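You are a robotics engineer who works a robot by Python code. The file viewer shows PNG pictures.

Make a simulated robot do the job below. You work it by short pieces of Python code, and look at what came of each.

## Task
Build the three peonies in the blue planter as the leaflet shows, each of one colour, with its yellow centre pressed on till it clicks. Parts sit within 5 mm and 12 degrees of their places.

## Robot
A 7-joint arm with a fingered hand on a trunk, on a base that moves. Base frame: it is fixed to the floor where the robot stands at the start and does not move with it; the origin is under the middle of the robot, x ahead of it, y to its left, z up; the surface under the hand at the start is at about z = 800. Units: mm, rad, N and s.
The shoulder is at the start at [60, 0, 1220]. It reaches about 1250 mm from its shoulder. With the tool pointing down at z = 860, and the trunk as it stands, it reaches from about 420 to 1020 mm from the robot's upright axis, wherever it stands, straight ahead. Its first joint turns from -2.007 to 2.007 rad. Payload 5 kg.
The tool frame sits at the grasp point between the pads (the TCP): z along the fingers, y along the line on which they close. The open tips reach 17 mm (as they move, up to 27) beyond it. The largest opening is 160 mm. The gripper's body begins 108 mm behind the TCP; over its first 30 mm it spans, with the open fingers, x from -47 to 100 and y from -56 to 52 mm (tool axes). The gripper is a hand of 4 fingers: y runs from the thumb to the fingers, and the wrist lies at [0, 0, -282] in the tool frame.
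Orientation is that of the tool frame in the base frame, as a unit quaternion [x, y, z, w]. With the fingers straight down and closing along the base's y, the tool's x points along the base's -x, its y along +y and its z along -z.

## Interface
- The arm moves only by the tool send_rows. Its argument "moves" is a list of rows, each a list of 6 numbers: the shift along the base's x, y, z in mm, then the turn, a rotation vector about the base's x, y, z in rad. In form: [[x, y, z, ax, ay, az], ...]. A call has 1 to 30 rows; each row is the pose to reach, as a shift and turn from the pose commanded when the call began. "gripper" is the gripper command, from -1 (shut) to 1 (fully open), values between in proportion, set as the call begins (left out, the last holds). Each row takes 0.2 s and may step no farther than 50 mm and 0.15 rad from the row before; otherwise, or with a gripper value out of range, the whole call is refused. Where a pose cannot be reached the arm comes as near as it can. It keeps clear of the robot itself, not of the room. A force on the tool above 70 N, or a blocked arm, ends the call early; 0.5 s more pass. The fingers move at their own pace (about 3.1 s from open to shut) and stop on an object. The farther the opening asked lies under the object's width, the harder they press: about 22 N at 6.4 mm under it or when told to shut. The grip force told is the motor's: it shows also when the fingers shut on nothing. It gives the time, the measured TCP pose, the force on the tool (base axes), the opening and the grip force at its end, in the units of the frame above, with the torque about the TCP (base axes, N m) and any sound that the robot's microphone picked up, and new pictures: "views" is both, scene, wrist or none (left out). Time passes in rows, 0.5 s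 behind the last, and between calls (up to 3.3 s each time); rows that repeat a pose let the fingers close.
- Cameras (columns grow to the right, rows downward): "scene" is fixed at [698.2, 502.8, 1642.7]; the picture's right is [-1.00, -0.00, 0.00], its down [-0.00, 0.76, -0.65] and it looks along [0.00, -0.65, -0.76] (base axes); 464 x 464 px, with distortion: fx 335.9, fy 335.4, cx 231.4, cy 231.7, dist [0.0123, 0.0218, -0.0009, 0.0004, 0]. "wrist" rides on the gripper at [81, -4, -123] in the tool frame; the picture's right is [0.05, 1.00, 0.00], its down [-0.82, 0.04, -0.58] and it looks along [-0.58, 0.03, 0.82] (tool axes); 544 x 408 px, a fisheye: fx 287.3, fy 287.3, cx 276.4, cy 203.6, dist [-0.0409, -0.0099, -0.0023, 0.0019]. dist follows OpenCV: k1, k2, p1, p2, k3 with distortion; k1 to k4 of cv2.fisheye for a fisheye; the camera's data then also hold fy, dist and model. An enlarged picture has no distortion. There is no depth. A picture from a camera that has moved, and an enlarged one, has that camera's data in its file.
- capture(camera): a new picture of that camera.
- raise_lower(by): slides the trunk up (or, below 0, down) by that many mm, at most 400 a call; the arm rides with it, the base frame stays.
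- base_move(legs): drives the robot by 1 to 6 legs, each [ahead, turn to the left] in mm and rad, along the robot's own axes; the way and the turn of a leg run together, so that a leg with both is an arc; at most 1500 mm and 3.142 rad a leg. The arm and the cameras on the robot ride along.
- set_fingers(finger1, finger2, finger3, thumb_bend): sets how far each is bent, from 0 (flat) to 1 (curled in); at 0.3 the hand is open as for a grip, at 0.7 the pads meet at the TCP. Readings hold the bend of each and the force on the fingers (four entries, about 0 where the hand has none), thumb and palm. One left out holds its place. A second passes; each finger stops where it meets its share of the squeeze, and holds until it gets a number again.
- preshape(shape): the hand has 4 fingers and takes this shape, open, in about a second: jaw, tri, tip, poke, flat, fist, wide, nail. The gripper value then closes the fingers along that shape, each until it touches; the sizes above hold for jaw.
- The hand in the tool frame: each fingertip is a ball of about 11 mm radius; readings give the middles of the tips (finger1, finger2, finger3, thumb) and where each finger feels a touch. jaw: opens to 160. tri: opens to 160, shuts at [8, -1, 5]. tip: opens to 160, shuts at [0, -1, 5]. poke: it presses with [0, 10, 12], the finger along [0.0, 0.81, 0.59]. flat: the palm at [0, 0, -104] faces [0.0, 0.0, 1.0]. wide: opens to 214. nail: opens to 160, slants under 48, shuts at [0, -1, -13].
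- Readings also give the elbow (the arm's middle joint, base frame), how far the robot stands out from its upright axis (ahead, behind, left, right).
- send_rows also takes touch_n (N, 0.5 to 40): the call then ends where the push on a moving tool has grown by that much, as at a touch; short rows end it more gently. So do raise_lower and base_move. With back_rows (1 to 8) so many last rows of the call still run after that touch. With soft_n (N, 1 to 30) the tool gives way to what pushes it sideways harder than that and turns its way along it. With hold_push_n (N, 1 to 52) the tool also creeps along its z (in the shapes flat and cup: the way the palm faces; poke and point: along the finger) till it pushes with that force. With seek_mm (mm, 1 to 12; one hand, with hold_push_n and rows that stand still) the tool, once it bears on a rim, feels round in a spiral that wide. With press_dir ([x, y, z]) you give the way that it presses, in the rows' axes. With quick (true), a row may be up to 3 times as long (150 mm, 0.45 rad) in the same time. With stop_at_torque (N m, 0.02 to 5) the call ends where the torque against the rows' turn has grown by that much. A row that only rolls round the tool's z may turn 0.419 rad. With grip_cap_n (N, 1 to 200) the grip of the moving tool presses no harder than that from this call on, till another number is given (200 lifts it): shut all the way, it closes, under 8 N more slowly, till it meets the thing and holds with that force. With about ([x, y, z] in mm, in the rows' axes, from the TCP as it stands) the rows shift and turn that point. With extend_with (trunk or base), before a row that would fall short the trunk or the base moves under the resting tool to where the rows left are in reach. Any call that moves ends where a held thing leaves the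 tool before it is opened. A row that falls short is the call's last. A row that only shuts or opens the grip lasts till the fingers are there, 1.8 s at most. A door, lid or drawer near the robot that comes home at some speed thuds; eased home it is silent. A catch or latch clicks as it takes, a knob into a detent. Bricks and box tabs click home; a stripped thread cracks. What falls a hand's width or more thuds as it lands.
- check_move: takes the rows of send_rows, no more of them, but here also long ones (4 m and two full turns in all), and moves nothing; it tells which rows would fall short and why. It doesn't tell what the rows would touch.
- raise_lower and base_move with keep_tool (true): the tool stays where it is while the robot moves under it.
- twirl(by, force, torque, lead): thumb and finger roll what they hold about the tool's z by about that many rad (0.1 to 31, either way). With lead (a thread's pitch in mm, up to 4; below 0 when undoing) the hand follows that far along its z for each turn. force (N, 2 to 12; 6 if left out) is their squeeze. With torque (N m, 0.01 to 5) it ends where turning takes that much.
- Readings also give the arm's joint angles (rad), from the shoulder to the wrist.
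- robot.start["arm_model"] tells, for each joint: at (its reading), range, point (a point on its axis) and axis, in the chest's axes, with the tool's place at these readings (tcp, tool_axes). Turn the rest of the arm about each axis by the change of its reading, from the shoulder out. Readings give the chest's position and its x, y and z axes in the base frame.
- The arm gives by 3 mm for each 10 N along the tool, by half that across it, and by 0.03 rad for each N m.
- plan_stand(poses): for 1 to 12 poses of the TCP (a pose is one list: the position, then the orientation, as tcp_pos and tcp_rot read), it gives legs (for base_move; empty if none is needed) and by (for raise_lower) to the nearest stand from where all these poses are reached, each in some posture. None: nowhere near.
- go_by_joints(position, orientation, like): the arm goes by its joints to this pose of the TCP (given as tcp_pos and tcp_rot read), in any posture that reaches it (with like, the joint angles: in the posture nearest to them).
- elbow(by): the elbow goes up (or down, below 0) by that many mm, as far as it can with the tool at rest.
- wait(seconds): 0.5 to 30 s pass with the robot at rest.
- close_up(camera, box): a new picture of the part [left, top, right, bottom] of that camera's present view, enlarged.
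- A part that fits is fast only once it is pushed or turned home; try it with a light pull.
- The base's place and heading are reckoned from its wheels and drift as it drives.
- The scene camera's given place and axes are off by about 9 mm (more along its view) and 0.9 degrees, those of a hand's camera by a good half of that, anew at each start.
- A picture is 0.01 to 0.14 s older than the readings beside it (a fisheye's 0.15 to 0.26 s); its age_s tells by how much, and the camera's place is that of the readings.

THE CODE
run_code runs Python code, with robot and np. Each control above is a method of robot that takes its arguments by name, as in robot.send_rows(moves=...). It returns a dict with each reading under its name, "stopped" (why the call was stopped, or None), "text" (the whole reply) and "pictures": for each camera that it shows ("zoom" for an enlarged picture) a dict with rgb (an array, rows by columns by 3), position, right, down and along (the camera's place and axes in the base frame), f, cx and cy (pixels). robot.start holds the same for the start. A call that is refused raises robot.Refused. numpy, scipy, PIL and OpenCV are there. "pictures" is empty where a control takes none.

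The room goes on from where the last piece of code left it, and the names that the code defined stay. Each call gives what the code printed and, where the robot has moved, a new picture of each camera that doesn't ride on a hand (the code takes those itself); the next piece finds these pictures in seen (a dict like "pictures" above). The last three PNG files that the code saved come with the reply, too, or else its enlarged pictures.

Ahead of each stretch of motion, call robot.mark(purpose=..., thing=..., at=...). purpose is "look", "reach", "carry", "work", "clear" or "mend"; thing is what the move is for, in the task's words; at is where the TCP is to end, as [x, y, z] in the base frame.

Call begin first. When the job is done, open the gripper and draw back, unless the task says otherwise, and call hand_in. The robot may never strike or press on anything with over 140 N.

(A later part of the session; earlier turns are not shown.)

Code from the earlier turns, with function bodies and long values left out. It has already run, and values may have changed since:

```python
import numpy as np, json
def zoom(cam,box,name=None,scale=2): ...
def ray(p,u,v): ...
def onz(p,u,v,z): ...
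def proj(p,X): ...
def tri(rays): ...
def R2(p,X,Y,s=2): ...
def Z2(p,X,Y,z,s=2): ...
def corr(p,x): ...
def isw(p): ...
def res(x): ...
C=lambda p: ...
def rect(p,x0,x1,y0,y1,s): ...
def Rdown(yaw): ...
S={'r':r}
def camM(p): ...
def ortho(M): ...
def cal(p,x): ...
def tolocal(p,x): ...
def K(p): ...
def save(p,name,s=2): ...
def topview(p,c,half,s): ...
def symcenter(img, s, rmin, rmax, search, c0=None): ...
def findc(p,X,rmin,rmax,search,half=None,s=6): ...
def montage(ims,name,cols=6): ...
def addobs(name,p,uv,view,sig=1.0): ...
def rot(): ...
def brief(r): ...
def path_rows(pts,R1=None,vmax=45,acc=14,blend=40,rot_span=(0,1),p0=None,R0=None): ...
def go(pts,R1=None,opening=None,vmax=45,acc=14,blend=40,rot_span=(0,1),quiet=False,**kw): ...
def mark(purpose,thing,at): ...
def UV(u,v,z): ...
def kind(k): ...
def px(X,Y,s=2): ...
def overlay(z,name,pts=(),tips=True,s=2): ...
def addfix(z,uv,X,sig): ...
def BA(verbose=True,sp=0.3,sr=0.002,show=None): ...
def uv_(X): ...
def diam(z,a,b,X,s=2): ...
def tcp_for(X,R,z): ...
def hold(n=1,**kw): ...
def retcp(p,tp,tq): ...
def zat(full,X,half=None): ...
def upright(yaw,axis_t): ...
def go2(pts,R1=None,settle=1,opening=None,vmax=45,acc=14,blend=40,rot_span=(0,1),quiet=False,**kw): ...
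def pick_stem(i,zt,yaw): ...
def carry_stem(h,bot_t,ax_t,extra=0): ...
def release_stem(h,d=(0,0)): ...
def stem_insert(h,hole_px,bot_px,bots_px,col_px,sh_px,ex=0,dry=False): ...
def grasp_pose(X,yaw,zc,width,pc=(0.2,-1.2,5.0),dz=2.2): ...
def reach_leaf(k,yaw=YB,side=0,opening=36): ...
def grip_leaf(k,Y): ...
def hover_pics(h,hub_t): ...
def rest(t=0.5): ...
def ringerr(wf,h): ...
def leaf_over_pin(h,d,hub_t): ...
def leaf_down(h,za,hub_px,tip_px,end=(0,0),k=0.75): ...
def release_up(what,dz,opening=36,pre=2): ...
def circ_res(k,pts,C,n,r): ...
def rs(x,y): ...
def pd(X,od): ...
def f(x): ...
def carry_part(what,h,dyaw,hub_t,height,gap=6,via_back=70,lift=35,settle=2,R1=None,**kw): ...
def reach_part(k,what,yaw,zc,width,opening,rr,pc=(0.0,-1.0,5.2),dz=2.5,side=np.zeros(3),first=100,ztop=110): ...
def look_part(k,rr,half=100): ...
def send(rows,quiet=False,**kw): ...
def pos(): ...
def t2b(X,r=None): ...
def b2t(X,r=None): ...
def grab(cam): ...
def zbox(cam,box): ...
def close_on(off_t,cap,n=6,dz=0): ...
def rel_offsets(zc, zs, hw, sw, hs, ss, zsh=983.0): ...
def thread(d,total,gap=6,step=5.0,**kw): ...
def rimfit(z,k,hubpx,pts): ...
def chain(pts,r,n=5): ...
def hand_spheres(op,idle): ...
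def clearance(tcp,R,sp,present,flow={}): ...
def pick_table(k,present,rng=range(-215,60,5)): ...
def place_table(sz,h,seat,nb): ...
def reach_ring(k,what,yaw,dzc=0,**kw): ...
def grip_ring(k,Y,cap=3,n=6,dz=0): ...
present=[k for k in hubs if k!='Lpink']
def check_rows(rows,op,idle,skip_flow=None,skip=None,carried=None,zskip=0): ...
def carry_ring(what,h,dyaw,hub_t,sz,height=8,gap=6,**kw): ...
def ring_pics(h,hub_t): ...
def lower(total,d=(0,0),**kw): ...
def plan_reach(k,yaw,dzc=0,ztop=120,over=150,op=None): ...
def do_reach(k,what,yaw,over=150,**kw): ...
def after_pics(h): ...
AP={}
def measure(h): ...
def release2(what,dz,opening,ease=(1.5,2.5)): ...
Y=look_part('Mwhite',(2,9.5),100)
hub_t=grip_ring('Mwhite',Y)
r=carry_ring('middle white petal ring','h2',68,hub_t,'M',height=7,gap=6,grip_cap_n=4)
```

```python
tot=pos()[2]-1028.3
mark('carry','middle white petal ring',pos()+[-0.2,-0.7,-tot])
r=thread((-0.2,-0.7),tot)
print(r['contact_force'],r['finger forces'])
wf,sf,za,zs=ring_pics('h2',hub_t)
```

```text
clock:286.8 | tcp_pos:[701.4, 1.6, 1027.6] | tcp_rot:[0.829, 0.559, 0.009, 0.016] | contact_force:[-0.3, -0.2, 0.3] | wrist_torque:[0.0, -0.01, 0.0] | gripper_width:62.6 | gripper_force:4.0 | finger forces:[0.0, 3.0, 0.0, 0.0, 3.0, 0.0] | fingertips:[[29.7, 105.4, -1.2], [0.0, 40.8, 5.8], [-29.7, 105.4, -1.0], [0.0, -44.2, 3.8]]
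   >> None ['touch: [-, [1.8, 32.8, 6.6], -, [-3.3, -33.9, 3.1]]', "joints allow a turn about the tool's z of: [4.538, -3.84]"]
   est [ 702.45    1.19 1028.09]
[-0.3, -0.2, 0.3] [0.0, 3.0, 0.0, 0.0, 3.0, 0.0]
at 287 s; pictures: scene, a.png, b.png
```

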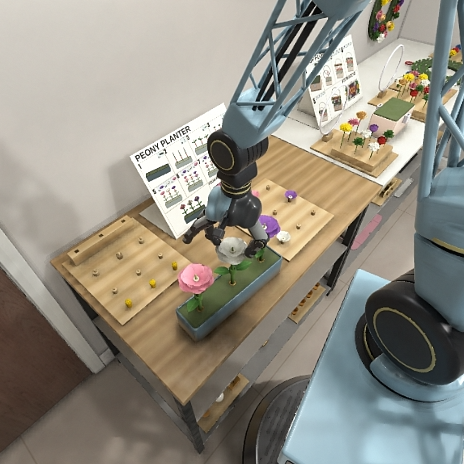

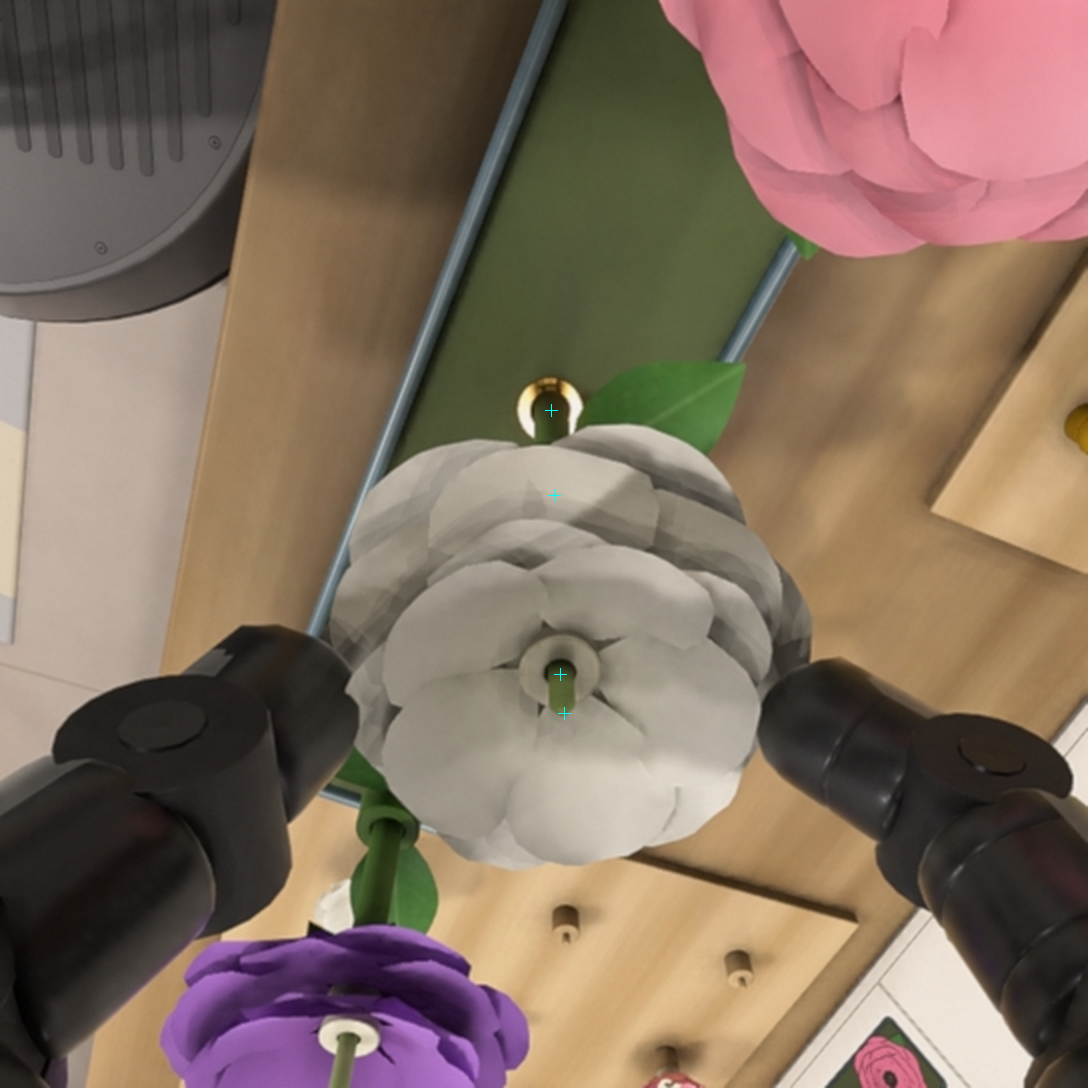

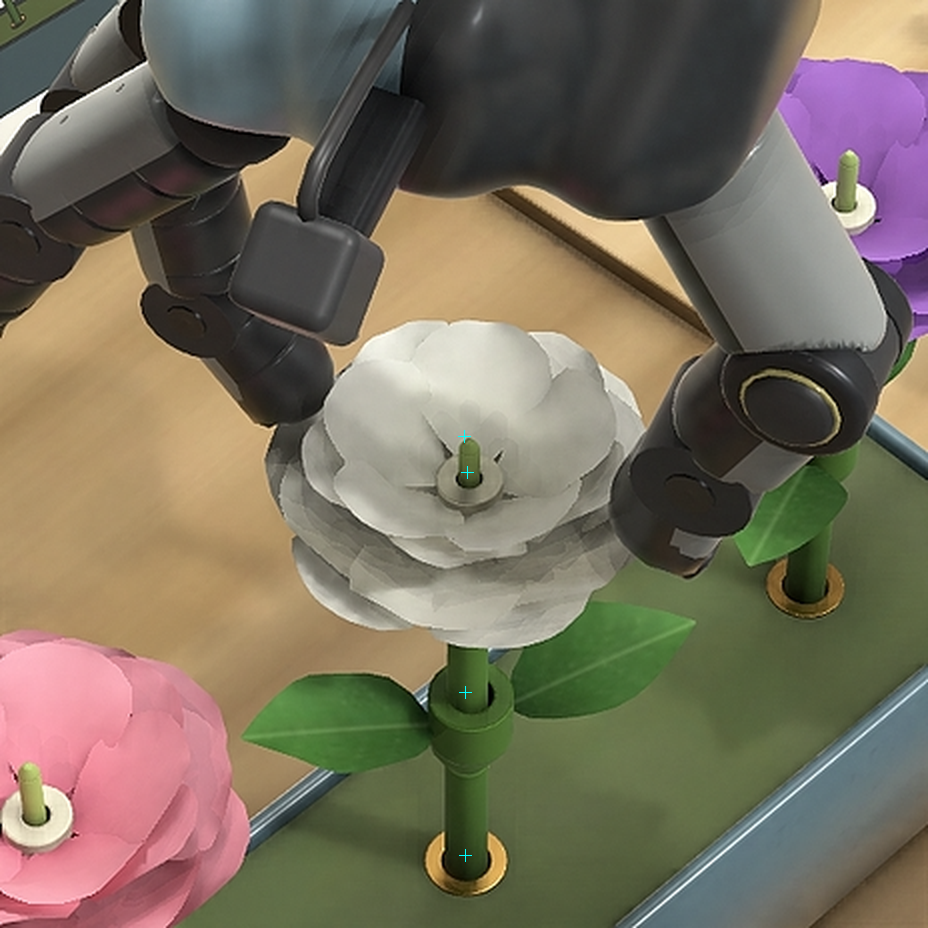

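```python
r=release2('middle white petal ring',46,80,ease=(0.5,1.5))
AP['Mwhite']=after_pics('h2')
for yaw in (-40,-38,-110,-182):
    rows,g,Rg,op=plan_reach('Spink',yaw,over=180,dzc=1.5); print(yaw,check_rows(rows,op,0,skip='Spink'))
r=do_reach('Spink','small pink petal ring',-38,over=180,dzc=1.5)
```

```text
clock:289.8 | tcp_pos:[701.9, 1.3, 1073.6] | tcp_rot:[0.829, 0.559, 0.009, 0.016] | contact_force:[0.1, 0.8, -0.5] | wrist_torque:[-0.01, -0.03, -0.04] | gripper_width:79.2 | gripper_force:0.1 | finger forces:[0.1, 0.0, 0.1, 0.0, 0.1, 0.1] | fingertips:[[29.8, 123.0, -14.8], [-0.5, 50.0, 6.2], [-29.9, 121.9, -12.2], [0.0, -52.3, 3.8]]
   >> None ["joints allow a turn about the tool's z of: [3.491, -3.84]"]
   est [ 702.28    1.22 1073.94]
-40 (np.float64(25.1), 'flh2', 0)
-38 (np.float64(25.1), 'flh2', 0)
-110 (np.float64(-23.4), 'leaflet', 15)
-182 (np.float64(1.4), 'leaflet', 16)
19 rows, clearance (np.float64(25.1), 'flh2', 0)
clock:293.8 | tcp_pos:[633.6, -392.5, 847.7] | tcp_rot:[0.325, 0.946, 0.016, 0.004] | contact_force:[0.5, -0.1, -0.2] | wrist_torque:[0.0, -0.01, 0.0] | gripper_width:57.8 | gripper_force:0.0 | finger forces:[0.0, 0.1, 0.0, 0.0, 0.0, 0.0] | fingertips:[[29.3, 125.1, -15.2], [-0.3, 38.6, 5.5], [-30.3, 119.5, -9.4], [-0.1, -42.3, 3.8]]
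   >> None ['mean force: [0.21, -0.44, -0.22]', "joints allow a turn about the tool's z of: [5.934, -1.571]"]
   est [ 634.12 -391.94  847.34]
at 294 s; pictures: scene, b.png, c.png
```

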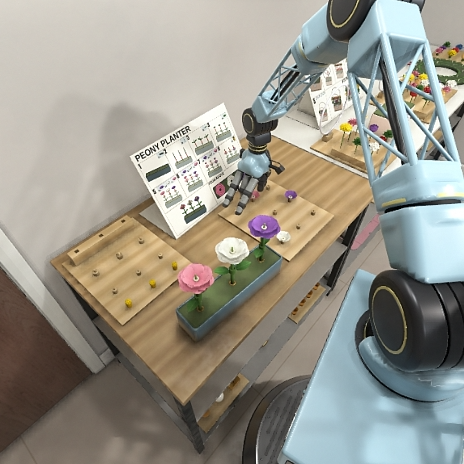

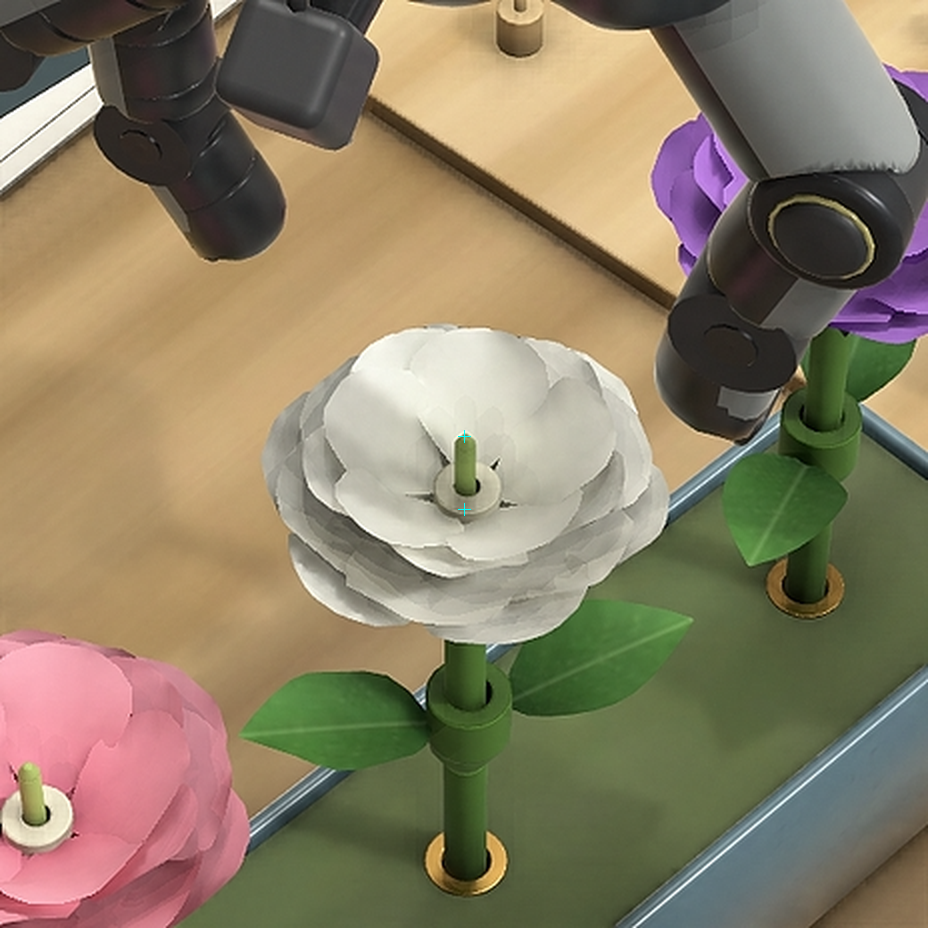

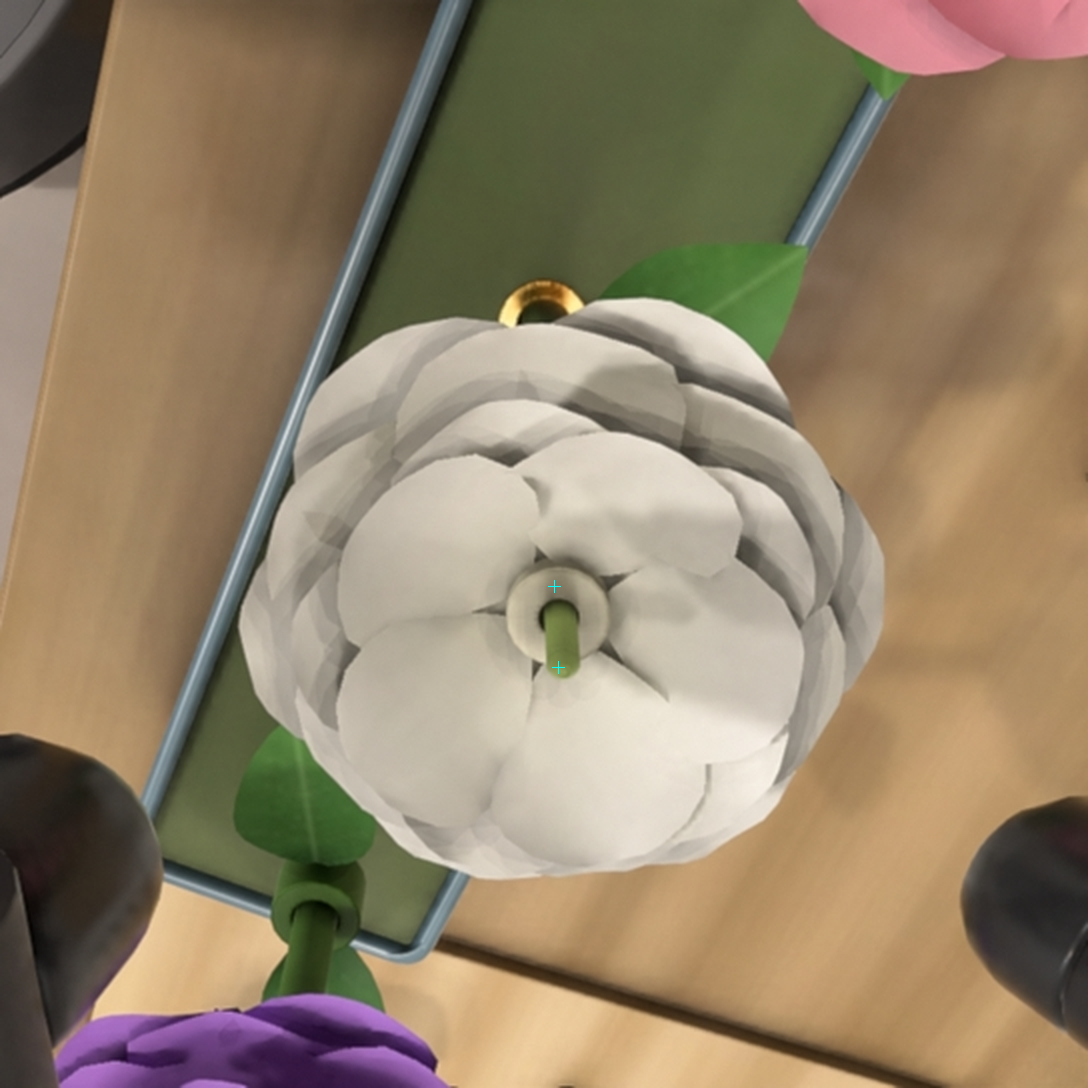

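```python
Y=look_part('Spink',(2,9.5),90)
```

```text
seen-model [ 1.06 -1.58  0.  ] in tool [-1.89 -1.68 18.64]
at 294 s; pictures: a.png
```

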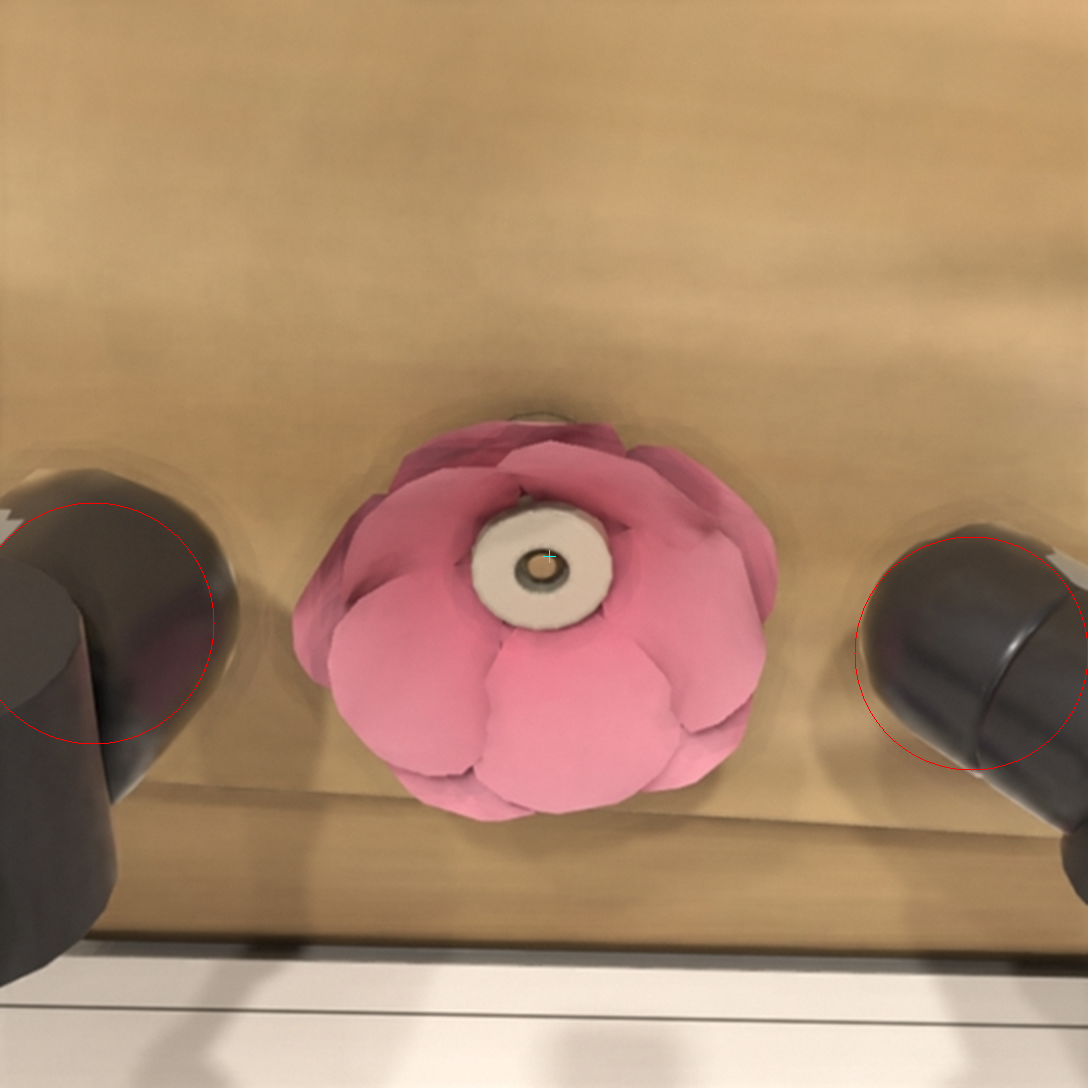

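```python
hub_t=grip_ring('Spink',Y)
```

```text
clock:295.3 | tcp_pos:[635.5, -392.5, 846.9] | tcp_rot:[0.326, 0.945, 0.017, 0.005] | contact_force:[0.1, 0.6, 0.3] | wrist_torque:[0.0, -0.01, -0.02] | gripper_width:42.3 | gripper_force:3.5 | finger forces:[0.0, 3.1, 0.1, 0.0, 3.0, 0.1] | fingertips:[[29.7, 111.6, -4.9], [0.3, 31.1, 5.6], [-29.2, 115.8, -7.1], [-0.1, -34.6, 3.5]]
   >> None ['mean force: [-0.04, 0.08, 0.68]', 'touch: [-, [-1.7, 23.1, 6.4], -, [3.0, -23.6, 5.1]]', "joints allow a turn about the tool's z of: [5.934, -1.571]"]
   est [ 635.06 -393.26  847.21]
hub in tool [-0.15 -1.07 18.53] moved [-0.01  0.25  0.  ]
at 295 s; pictures: scene, a.png
```

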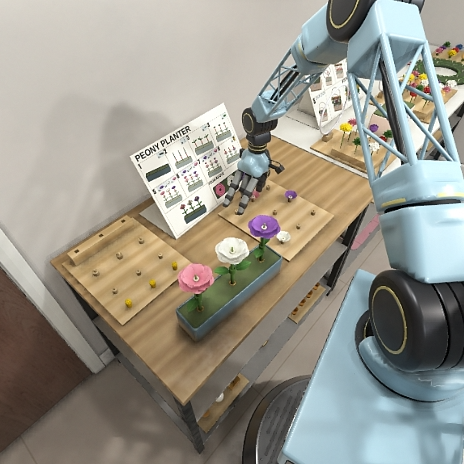

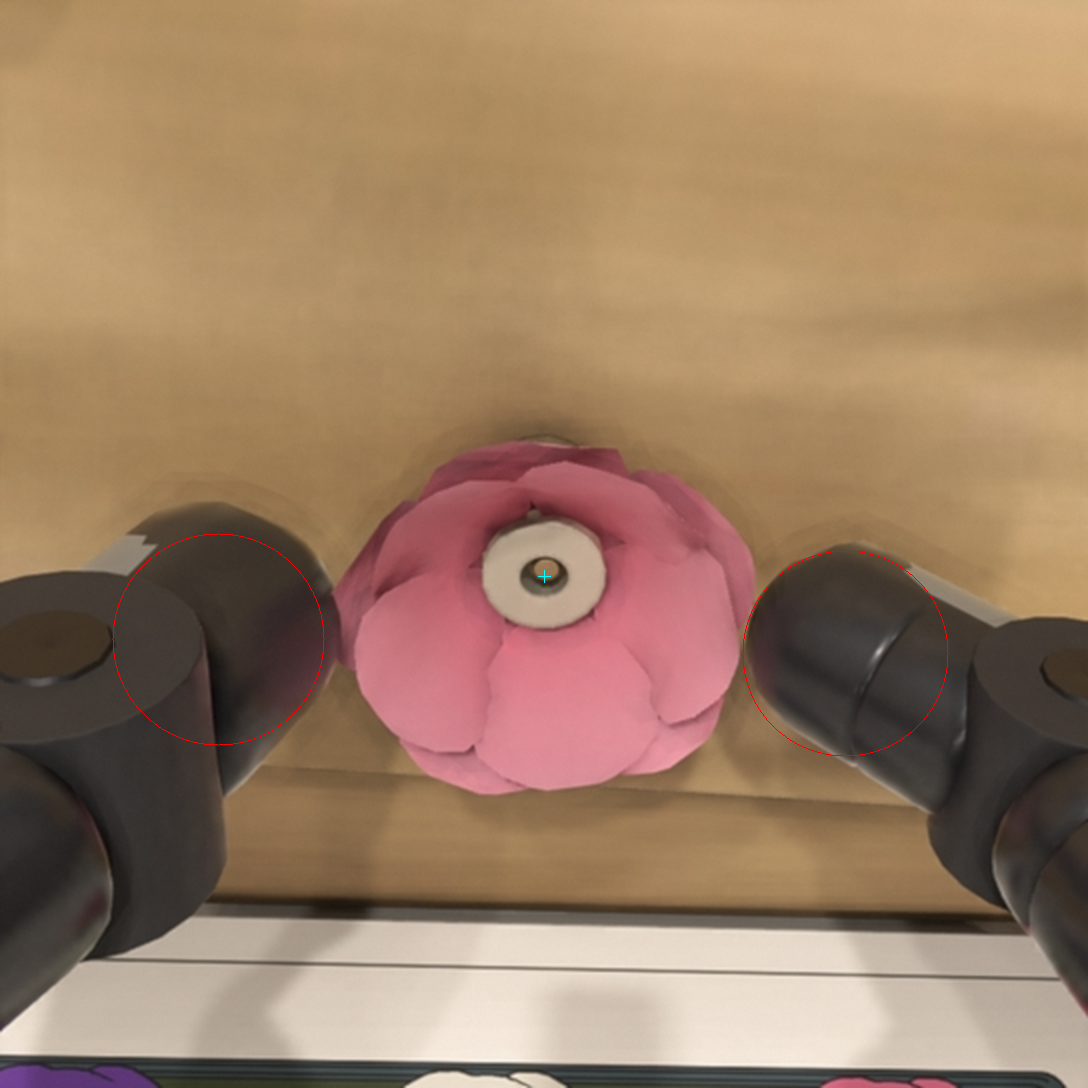

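```python
present.remove('Spink')
r=carry_ring('small pink petal ring','h1',-76,hub_t,'S',height=7,gap=6,grip_cap_n=4)
```

```text
23 rows, clearance (np.float64(21.5), 'flh1', 18)
clock:300.0 | tcp_pos:[784.5, 84.9, 1052.8] | tcp_rot:[0.838, 0.545, 0.011, 0.014] | contact_force:[-0.6, -0.5, 0.0] | wrist_torque:[0.02, 0.0, 0.04] | gripper_width:42.3 | gripper_force:4.7 | finger forces:[0.0, 3.6, 0.1, 0.1, 3.6, 0.0] | fingertips:[[30.1, 105.2, -1.1], [0.3, 31.1, 5.6], [-31.1, 105.9, -0.6], [-0.1, -34.6, 3.5]]
   >> None ['mean force: [0.18, -0.36, -0.24]', 'touch: [-, [-2.3, 23.1, 7.1], -, [2.6, -23.6, 4.7]]', "joints allow a turn about the tool's z of: [4.189, -4.014]"]
   est [ 784.17   84.09 1052.35]
at 300 s; pictures: scene
```

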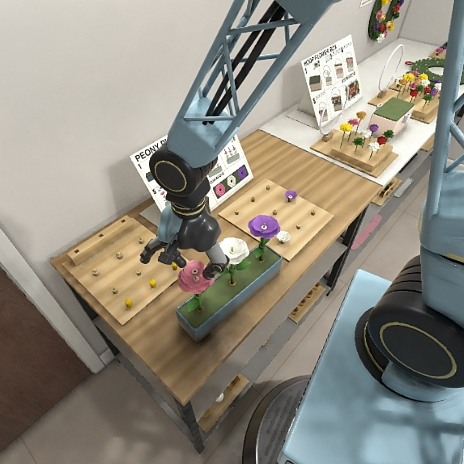

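```python
wf,sf,za,zs=measure('h1')
```

```text
wrist hub [ 783.65   84.03 1033.79] [-0.33 -1.11 18.53]
scene hub [ 783.99   84.58 1033.79] PIN [ 783.6   83.8 1020.6]
at 300 s; pictures: a.png, b.png
```

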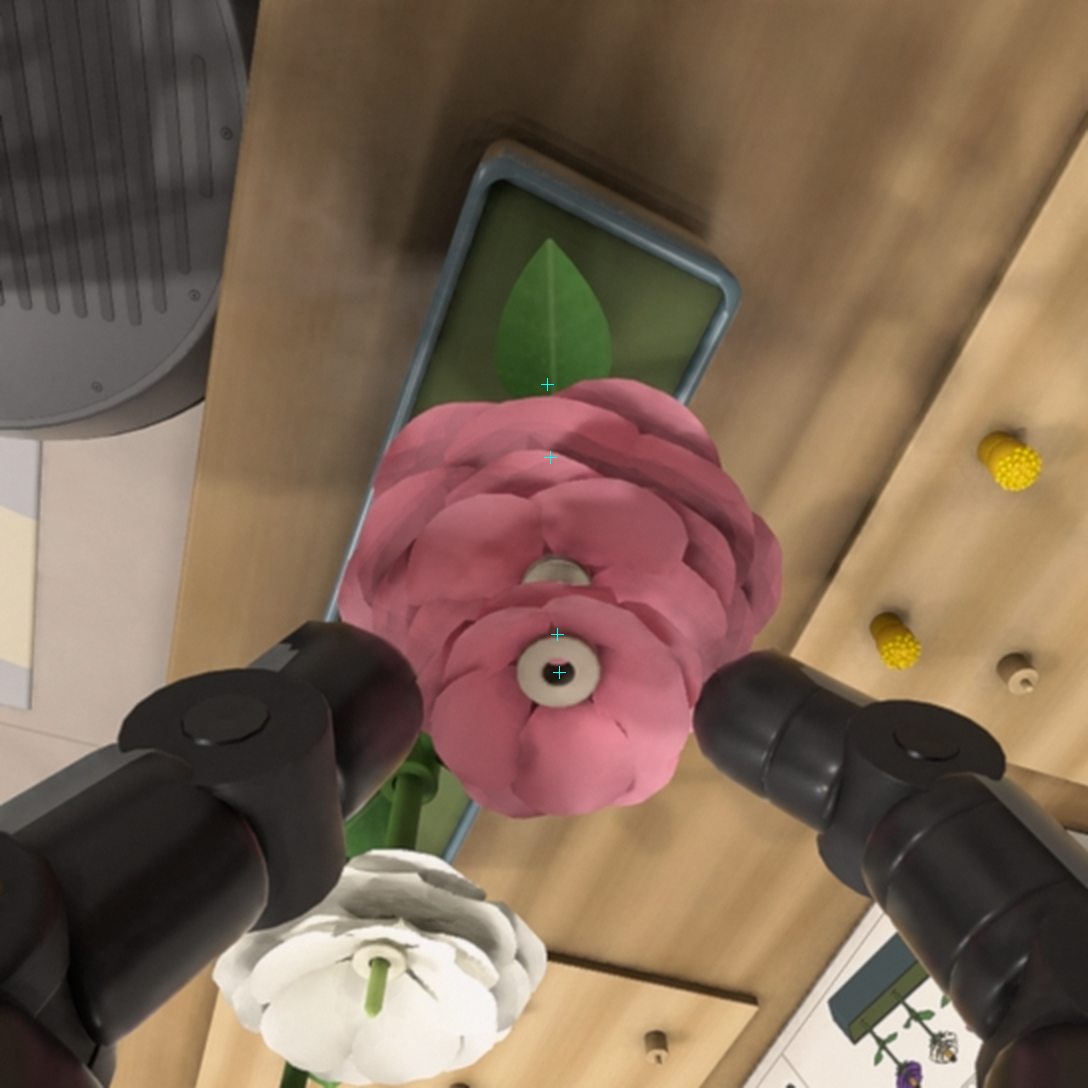

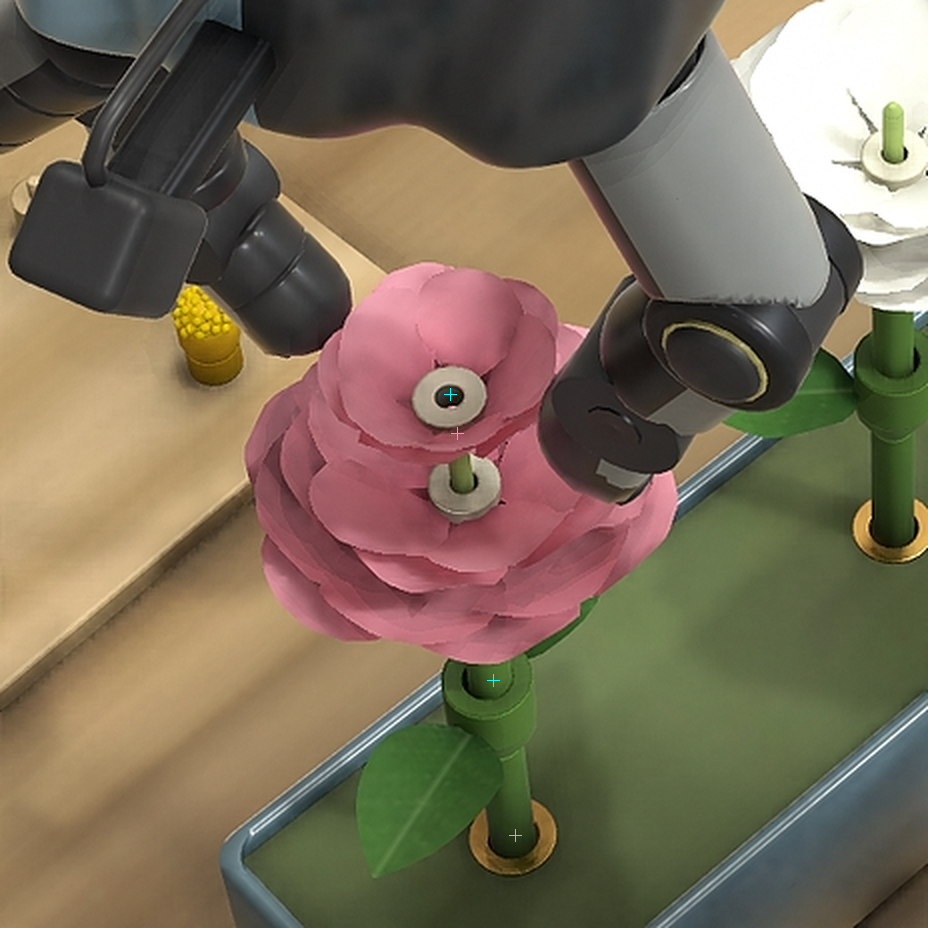

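```python
tot=pos()[2]-1037.3
mark('carry','small pink petal ring',pos()+[-0.2,-0.7,-tot])
r=thread((-0.2,-0.7),tot)
print(r['contact_force'],r['finger forces'])
wf,sf,za,zs=ring_pics('h1',hub_t)
```

```text
clock:302.1 | tcp_pos:[785.3, 82.6, 1036.9] | tcp_rot:[0.837, 0.546, 0.011, 0.016] | contact_force:[0.1, -0.2, -0.4] | wrist_torque:[-0.01, 0.01, 0.01] | gripper_width:42.3 | gripper_force:4.0 | finger forces:[0.1, 3.8, 0.1, 0.1, 3.8, 0.0] | fingertips:[[30.1, 105.2, -1.1], [0.3, 31.1, 5.6], [-31.1, 105.9, -0.6], [-0.1, -34.6, 3.5]]
   >> None ['touch: [-, [-2.2, 23.0, 7.6], -, [3.3, -24.8, 6.1]]', "joints allow a turn about the tool's z of: [4.189, -4.014]"]
   est [ 784.37   83.15 1037.18]
[0.1, -0.2, -0.4] [0.1, 3.8, 0.1, 0.1, 3.8, 0.0]
at 302 s; pictures: scene, a.png, b.png
```

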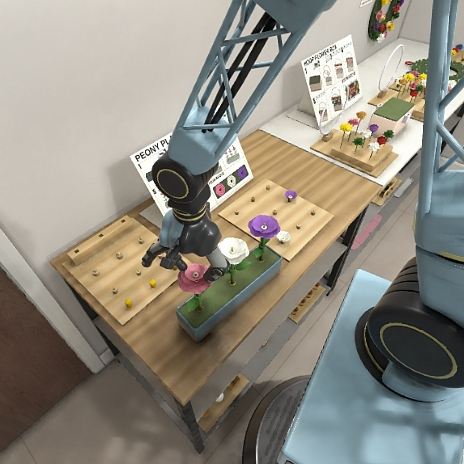

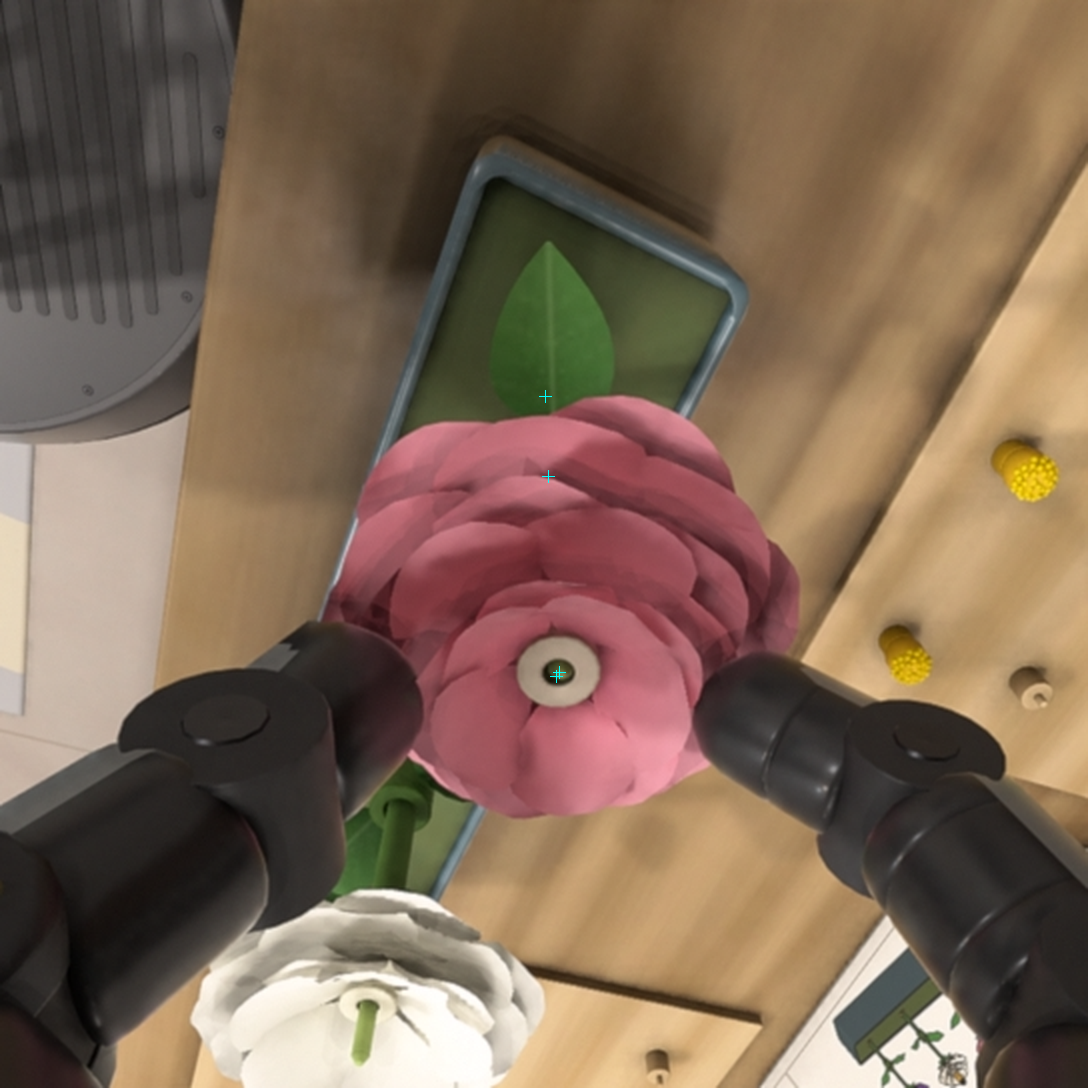

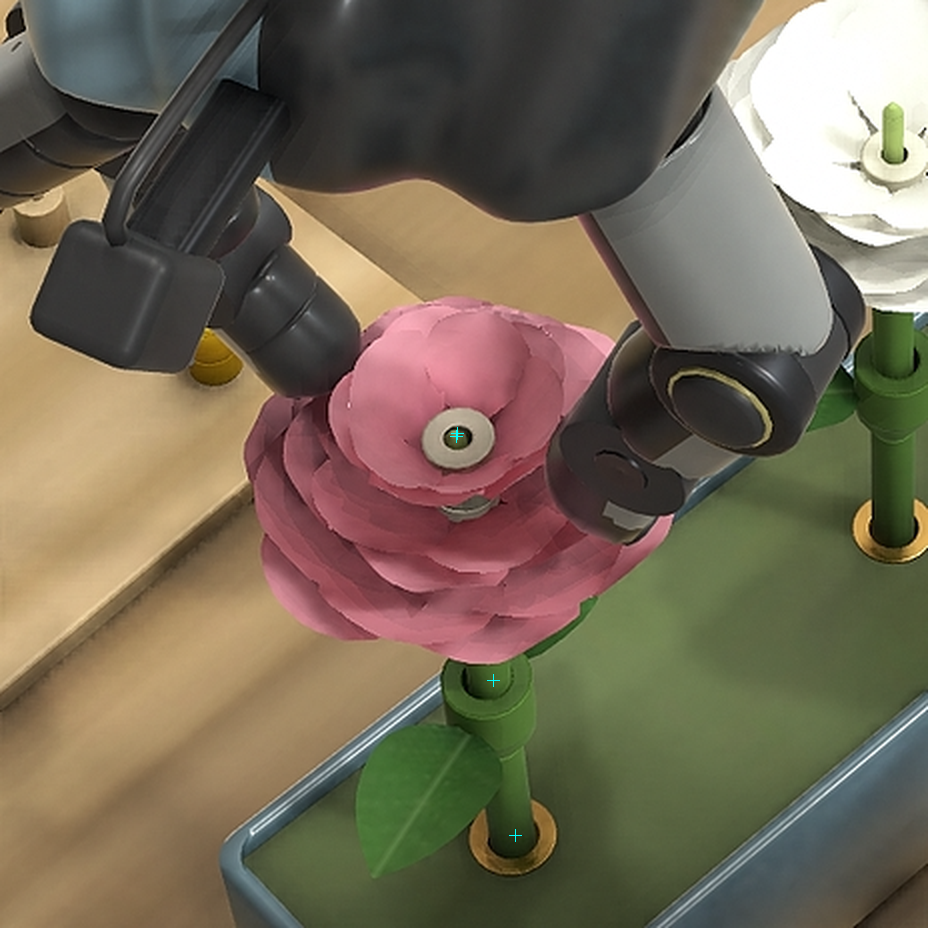

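```python
r=release2('small pink petal ring',40,58,ease=(-0.5,-0.5))
AP['Spink']=after_pics('h1')
print(r['text'][-300:])
for k,yaw in (('Swhite',-180),('Swhite',-110),('Swhite',-108),('Spurple',-110)):
    rows,g,Rg,op=plan_reach(k,yaw,over=300,dzc=1.5); print(k,yaw,check_rows(rows,op,0,skip=k))
```

```text
clock:304.8 | tcp_pos:[783.1, 83.3, 1078.1] | tcp_rot:[0.838, 0.545, 0.011, 0.016] | contact_force:[0.5, -0.4, -0.2] | wrist_torque:[-0.01, 0.01, 0.02] | gripper_width:56.5 | gripper_force:0.0 | finger forces:[0.0, 0.0, 0.0, 0.0, 0.0, 0.0] | fingertips:[[29.7, 123.0, -13.0], [0.2, 39.9, 7.5], [-30.2, 124.4, -14.5], [-0.1, -40.7, 3.6]]
   >> None ["joints allow a turn about the tool's z of: [3.142, -4.014]"]
   est [ 783.99   83.2  1077.46]
 about the tool's z of: [3.142, -4.014]
trunk travel left (down, up): [-575.0, 415.0]
robot x, y, heading: [352.9, 326.0, -0.517]
stands out: [637.0, 309.0, 350.0, 350.0]
chest position: [365.4, 314.9, 1221.9]
chest axes: [[0.8701, -0.4928, -0.0139], [0.4928, 0.8701, 0.0], [0.0121, -0.0068, 0.9999]]
Swhite -180 (np.float64(-17.1), 'flh3', 8)
Swhite -110 (np.float64(0.2), 'flh3', 13)
Swhite -108 (np.float64(2.3), 'flh3', 12)
Spurple -110 (np.float64(28.4), 'flh1', 0)
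at 305 s; pictures: scene, b.png, c.png
```

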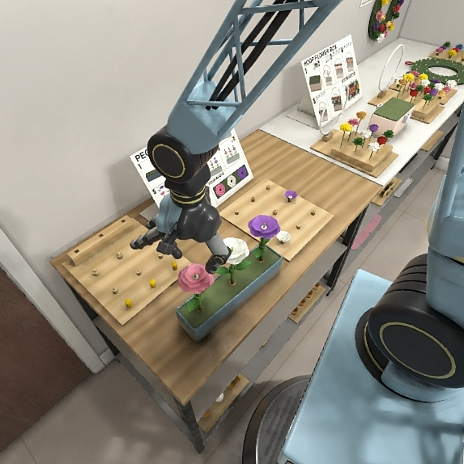

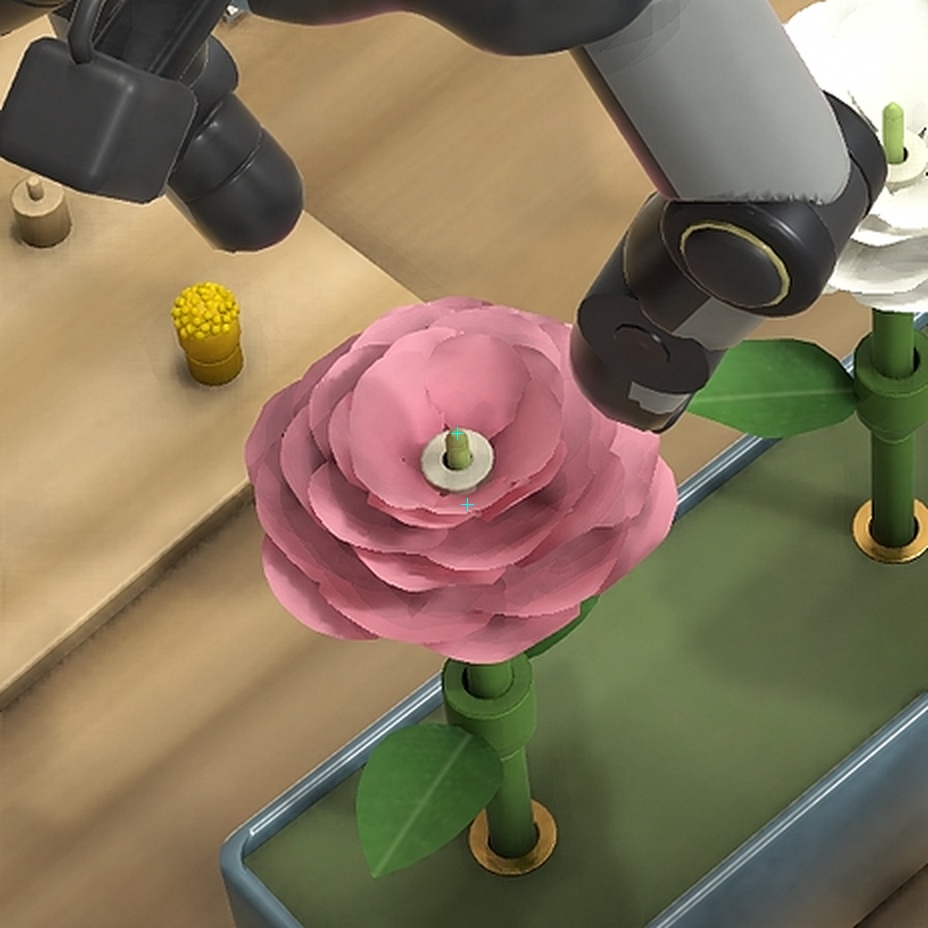

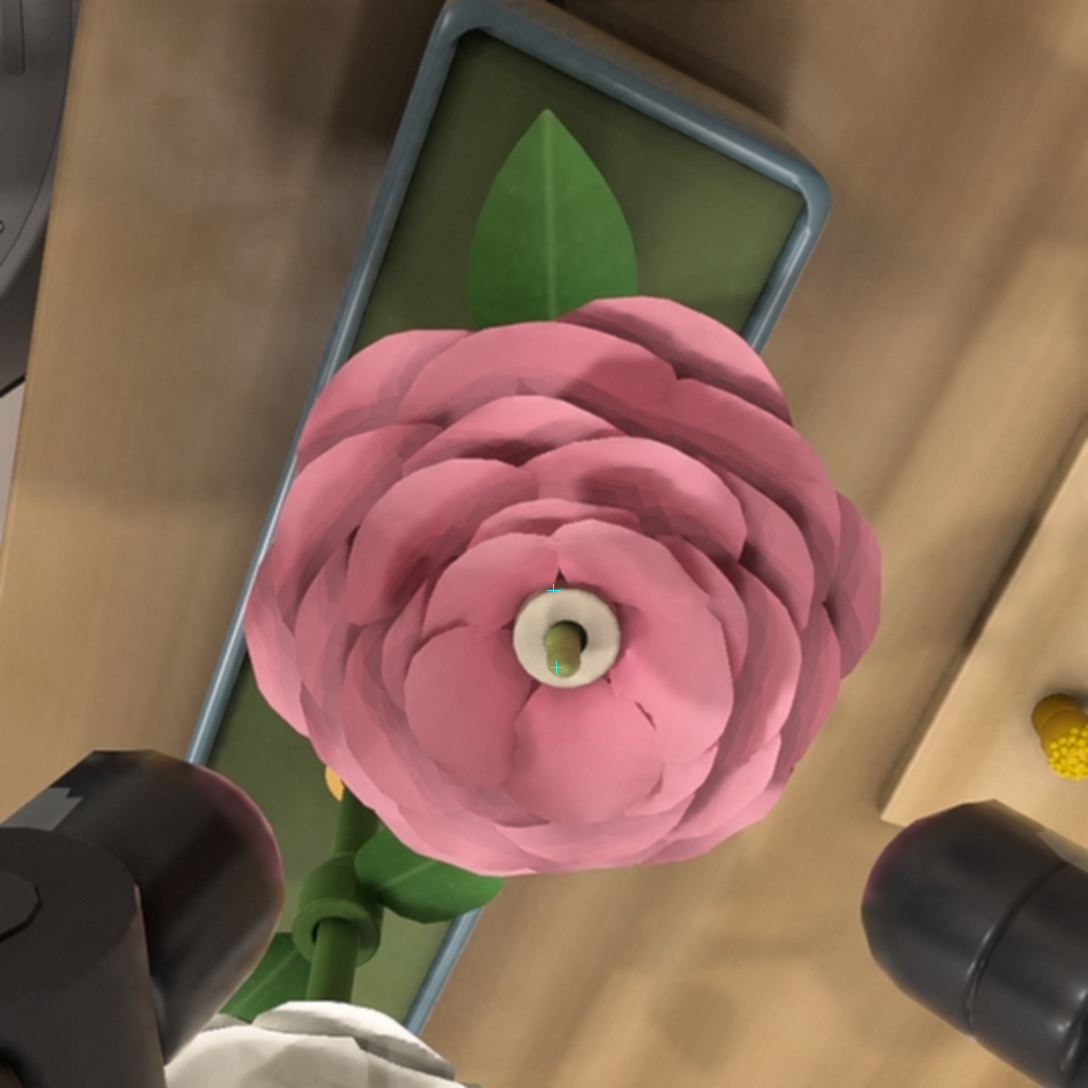

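```python
r=do_reach('Spurple','small purple petal ring',-110,over=300,dzc=1.5)
```

```text
22 rows, clearance (np.float64(28.4), 'flh1', 0)
clock:309.2 | tcp_pos:[500.3, -393.1, 846.0] | tcp_rot:[0.818, 0.575, 0.011, 0.015] | contact_force:[0.2, 0.8, -1.0] | wrist_torque:[-0.02, -0.02, 0.04] | gripper_width:56.5 | gripper_force:0.1 | finger forces:[0.0, 0.0, 0.1, 0.0, 0.1, 0.0] | fingertips:[[29.7, 123.0, -13.0], [0.2, 39.9, 7.5], [-30.2, 124.4, -14.5], [-0.1, -40.7, 3.6]]
   >> None ['mean force: [0.13, 0.37, -0.76]', "joints allow a turn about the tool's z of: [4.887, -2.793]"]
   est [ 500.54 -393.43  846.82]
at 309 s; pictures: scene
```

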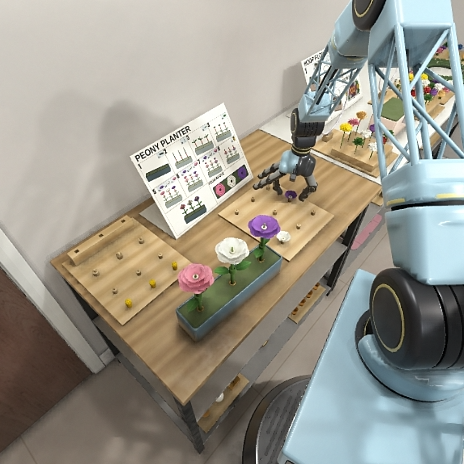

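```python
Y=look_part('Spurple',(2,9.5),90)
```

```text
seen-model [ 0.47 -1.65  0.  ] in tool [-1.5  -0.33 18.18]
at 309 s; pictures: a.png
```

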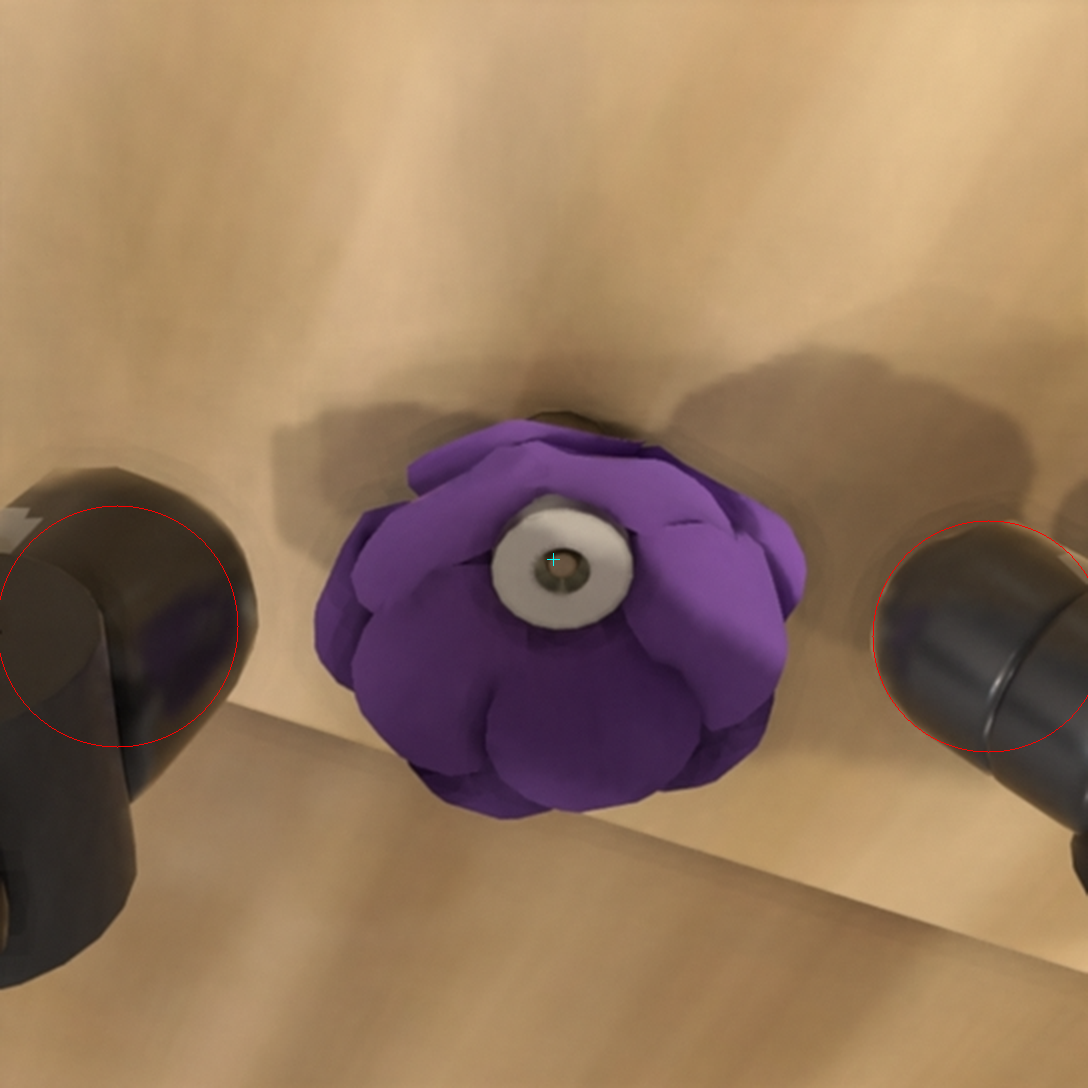

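```python
hub_t=grip_ring('Spurple',Y,dz=0.3)
r=S['r']
assert 38<r['gripper_width']<47 and r['gripper_force']>2 and np.abs(hub_t[:2]-[0,-0.9]).max()<1.8
present.remove('Spurple')
r=carry_ring('small purple petal ring','h3',-4,hub_t,'S',height=7,gap=6,grip_cap_n=4)
```

```text
clock:311.4 | tcp_pos:[499.4, -394.6, 846.8] | tcp_rot:[0.818, 0.575, 0.011, 0.015] | contact_force:[-0.9, 0.5, -0.5] | wrist_torque:[0.0, -0.02, 0.01] | gripper_width:39.9 | gripper_force:3.4 | finger forces:[0.0, 2.7, 0.0, 0.0, 3.2, 0.0] | fingertips:[[29.5, 110.9, -3.8], [-0.2, 31.2, 6.8], [-30.1, 112.1, -4.3], [0.1, -31.2, 4.7]]
   >> None ['mean force: [-0.23, 0.53, -0.17]', 'touch: [-, [0.3, 23.7, 5.5], -, [0.1, -20.8, 4.8]]', "joints allow a turn about the tool's z of: [4.887, -2.793]"]
   est [ 500.1  -394.69  847.03]
hub in tool [-0.36  0.19 18.4 ] moved [ 0.44 -0.37  0.  ]
19 rows, clearance (np.float64(21.4), 'flh3', 14)
clock:315.3 | tcp_pos:[621.4, -79.9, 1051.8] | tcp_rot:[0.838, 0.545, 0.008, 0.015] | contact_force:[0.6, 0.4, 0.0] | wrist_torque:[-0.02, 0.03, 0.0] | gripper_width:39.3 | gripper_force:3.8 | finger forces:[0.0, 3.3, 0.0, 0.0, 3.3, 0.1] | fingertips:[[30.3, 104.4, -0.5], [-0.2, 31.2, 6.8], [-29.7, 104.2, -1.2], [0.7, -32.8, 4.0]]
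   >> None ['mean force: [0.06, -0.25, -0.32]', 'touch: [-, [-0.4, 22.5, 6.6], -, [0.8, -21.1, 3.6]]', "joints allow a turn about the tool's z of: [4.712, -3.491]"]
   est [ 620.52  -79.01 1051.93]
at 315 s; pictures: scene, a.png
```

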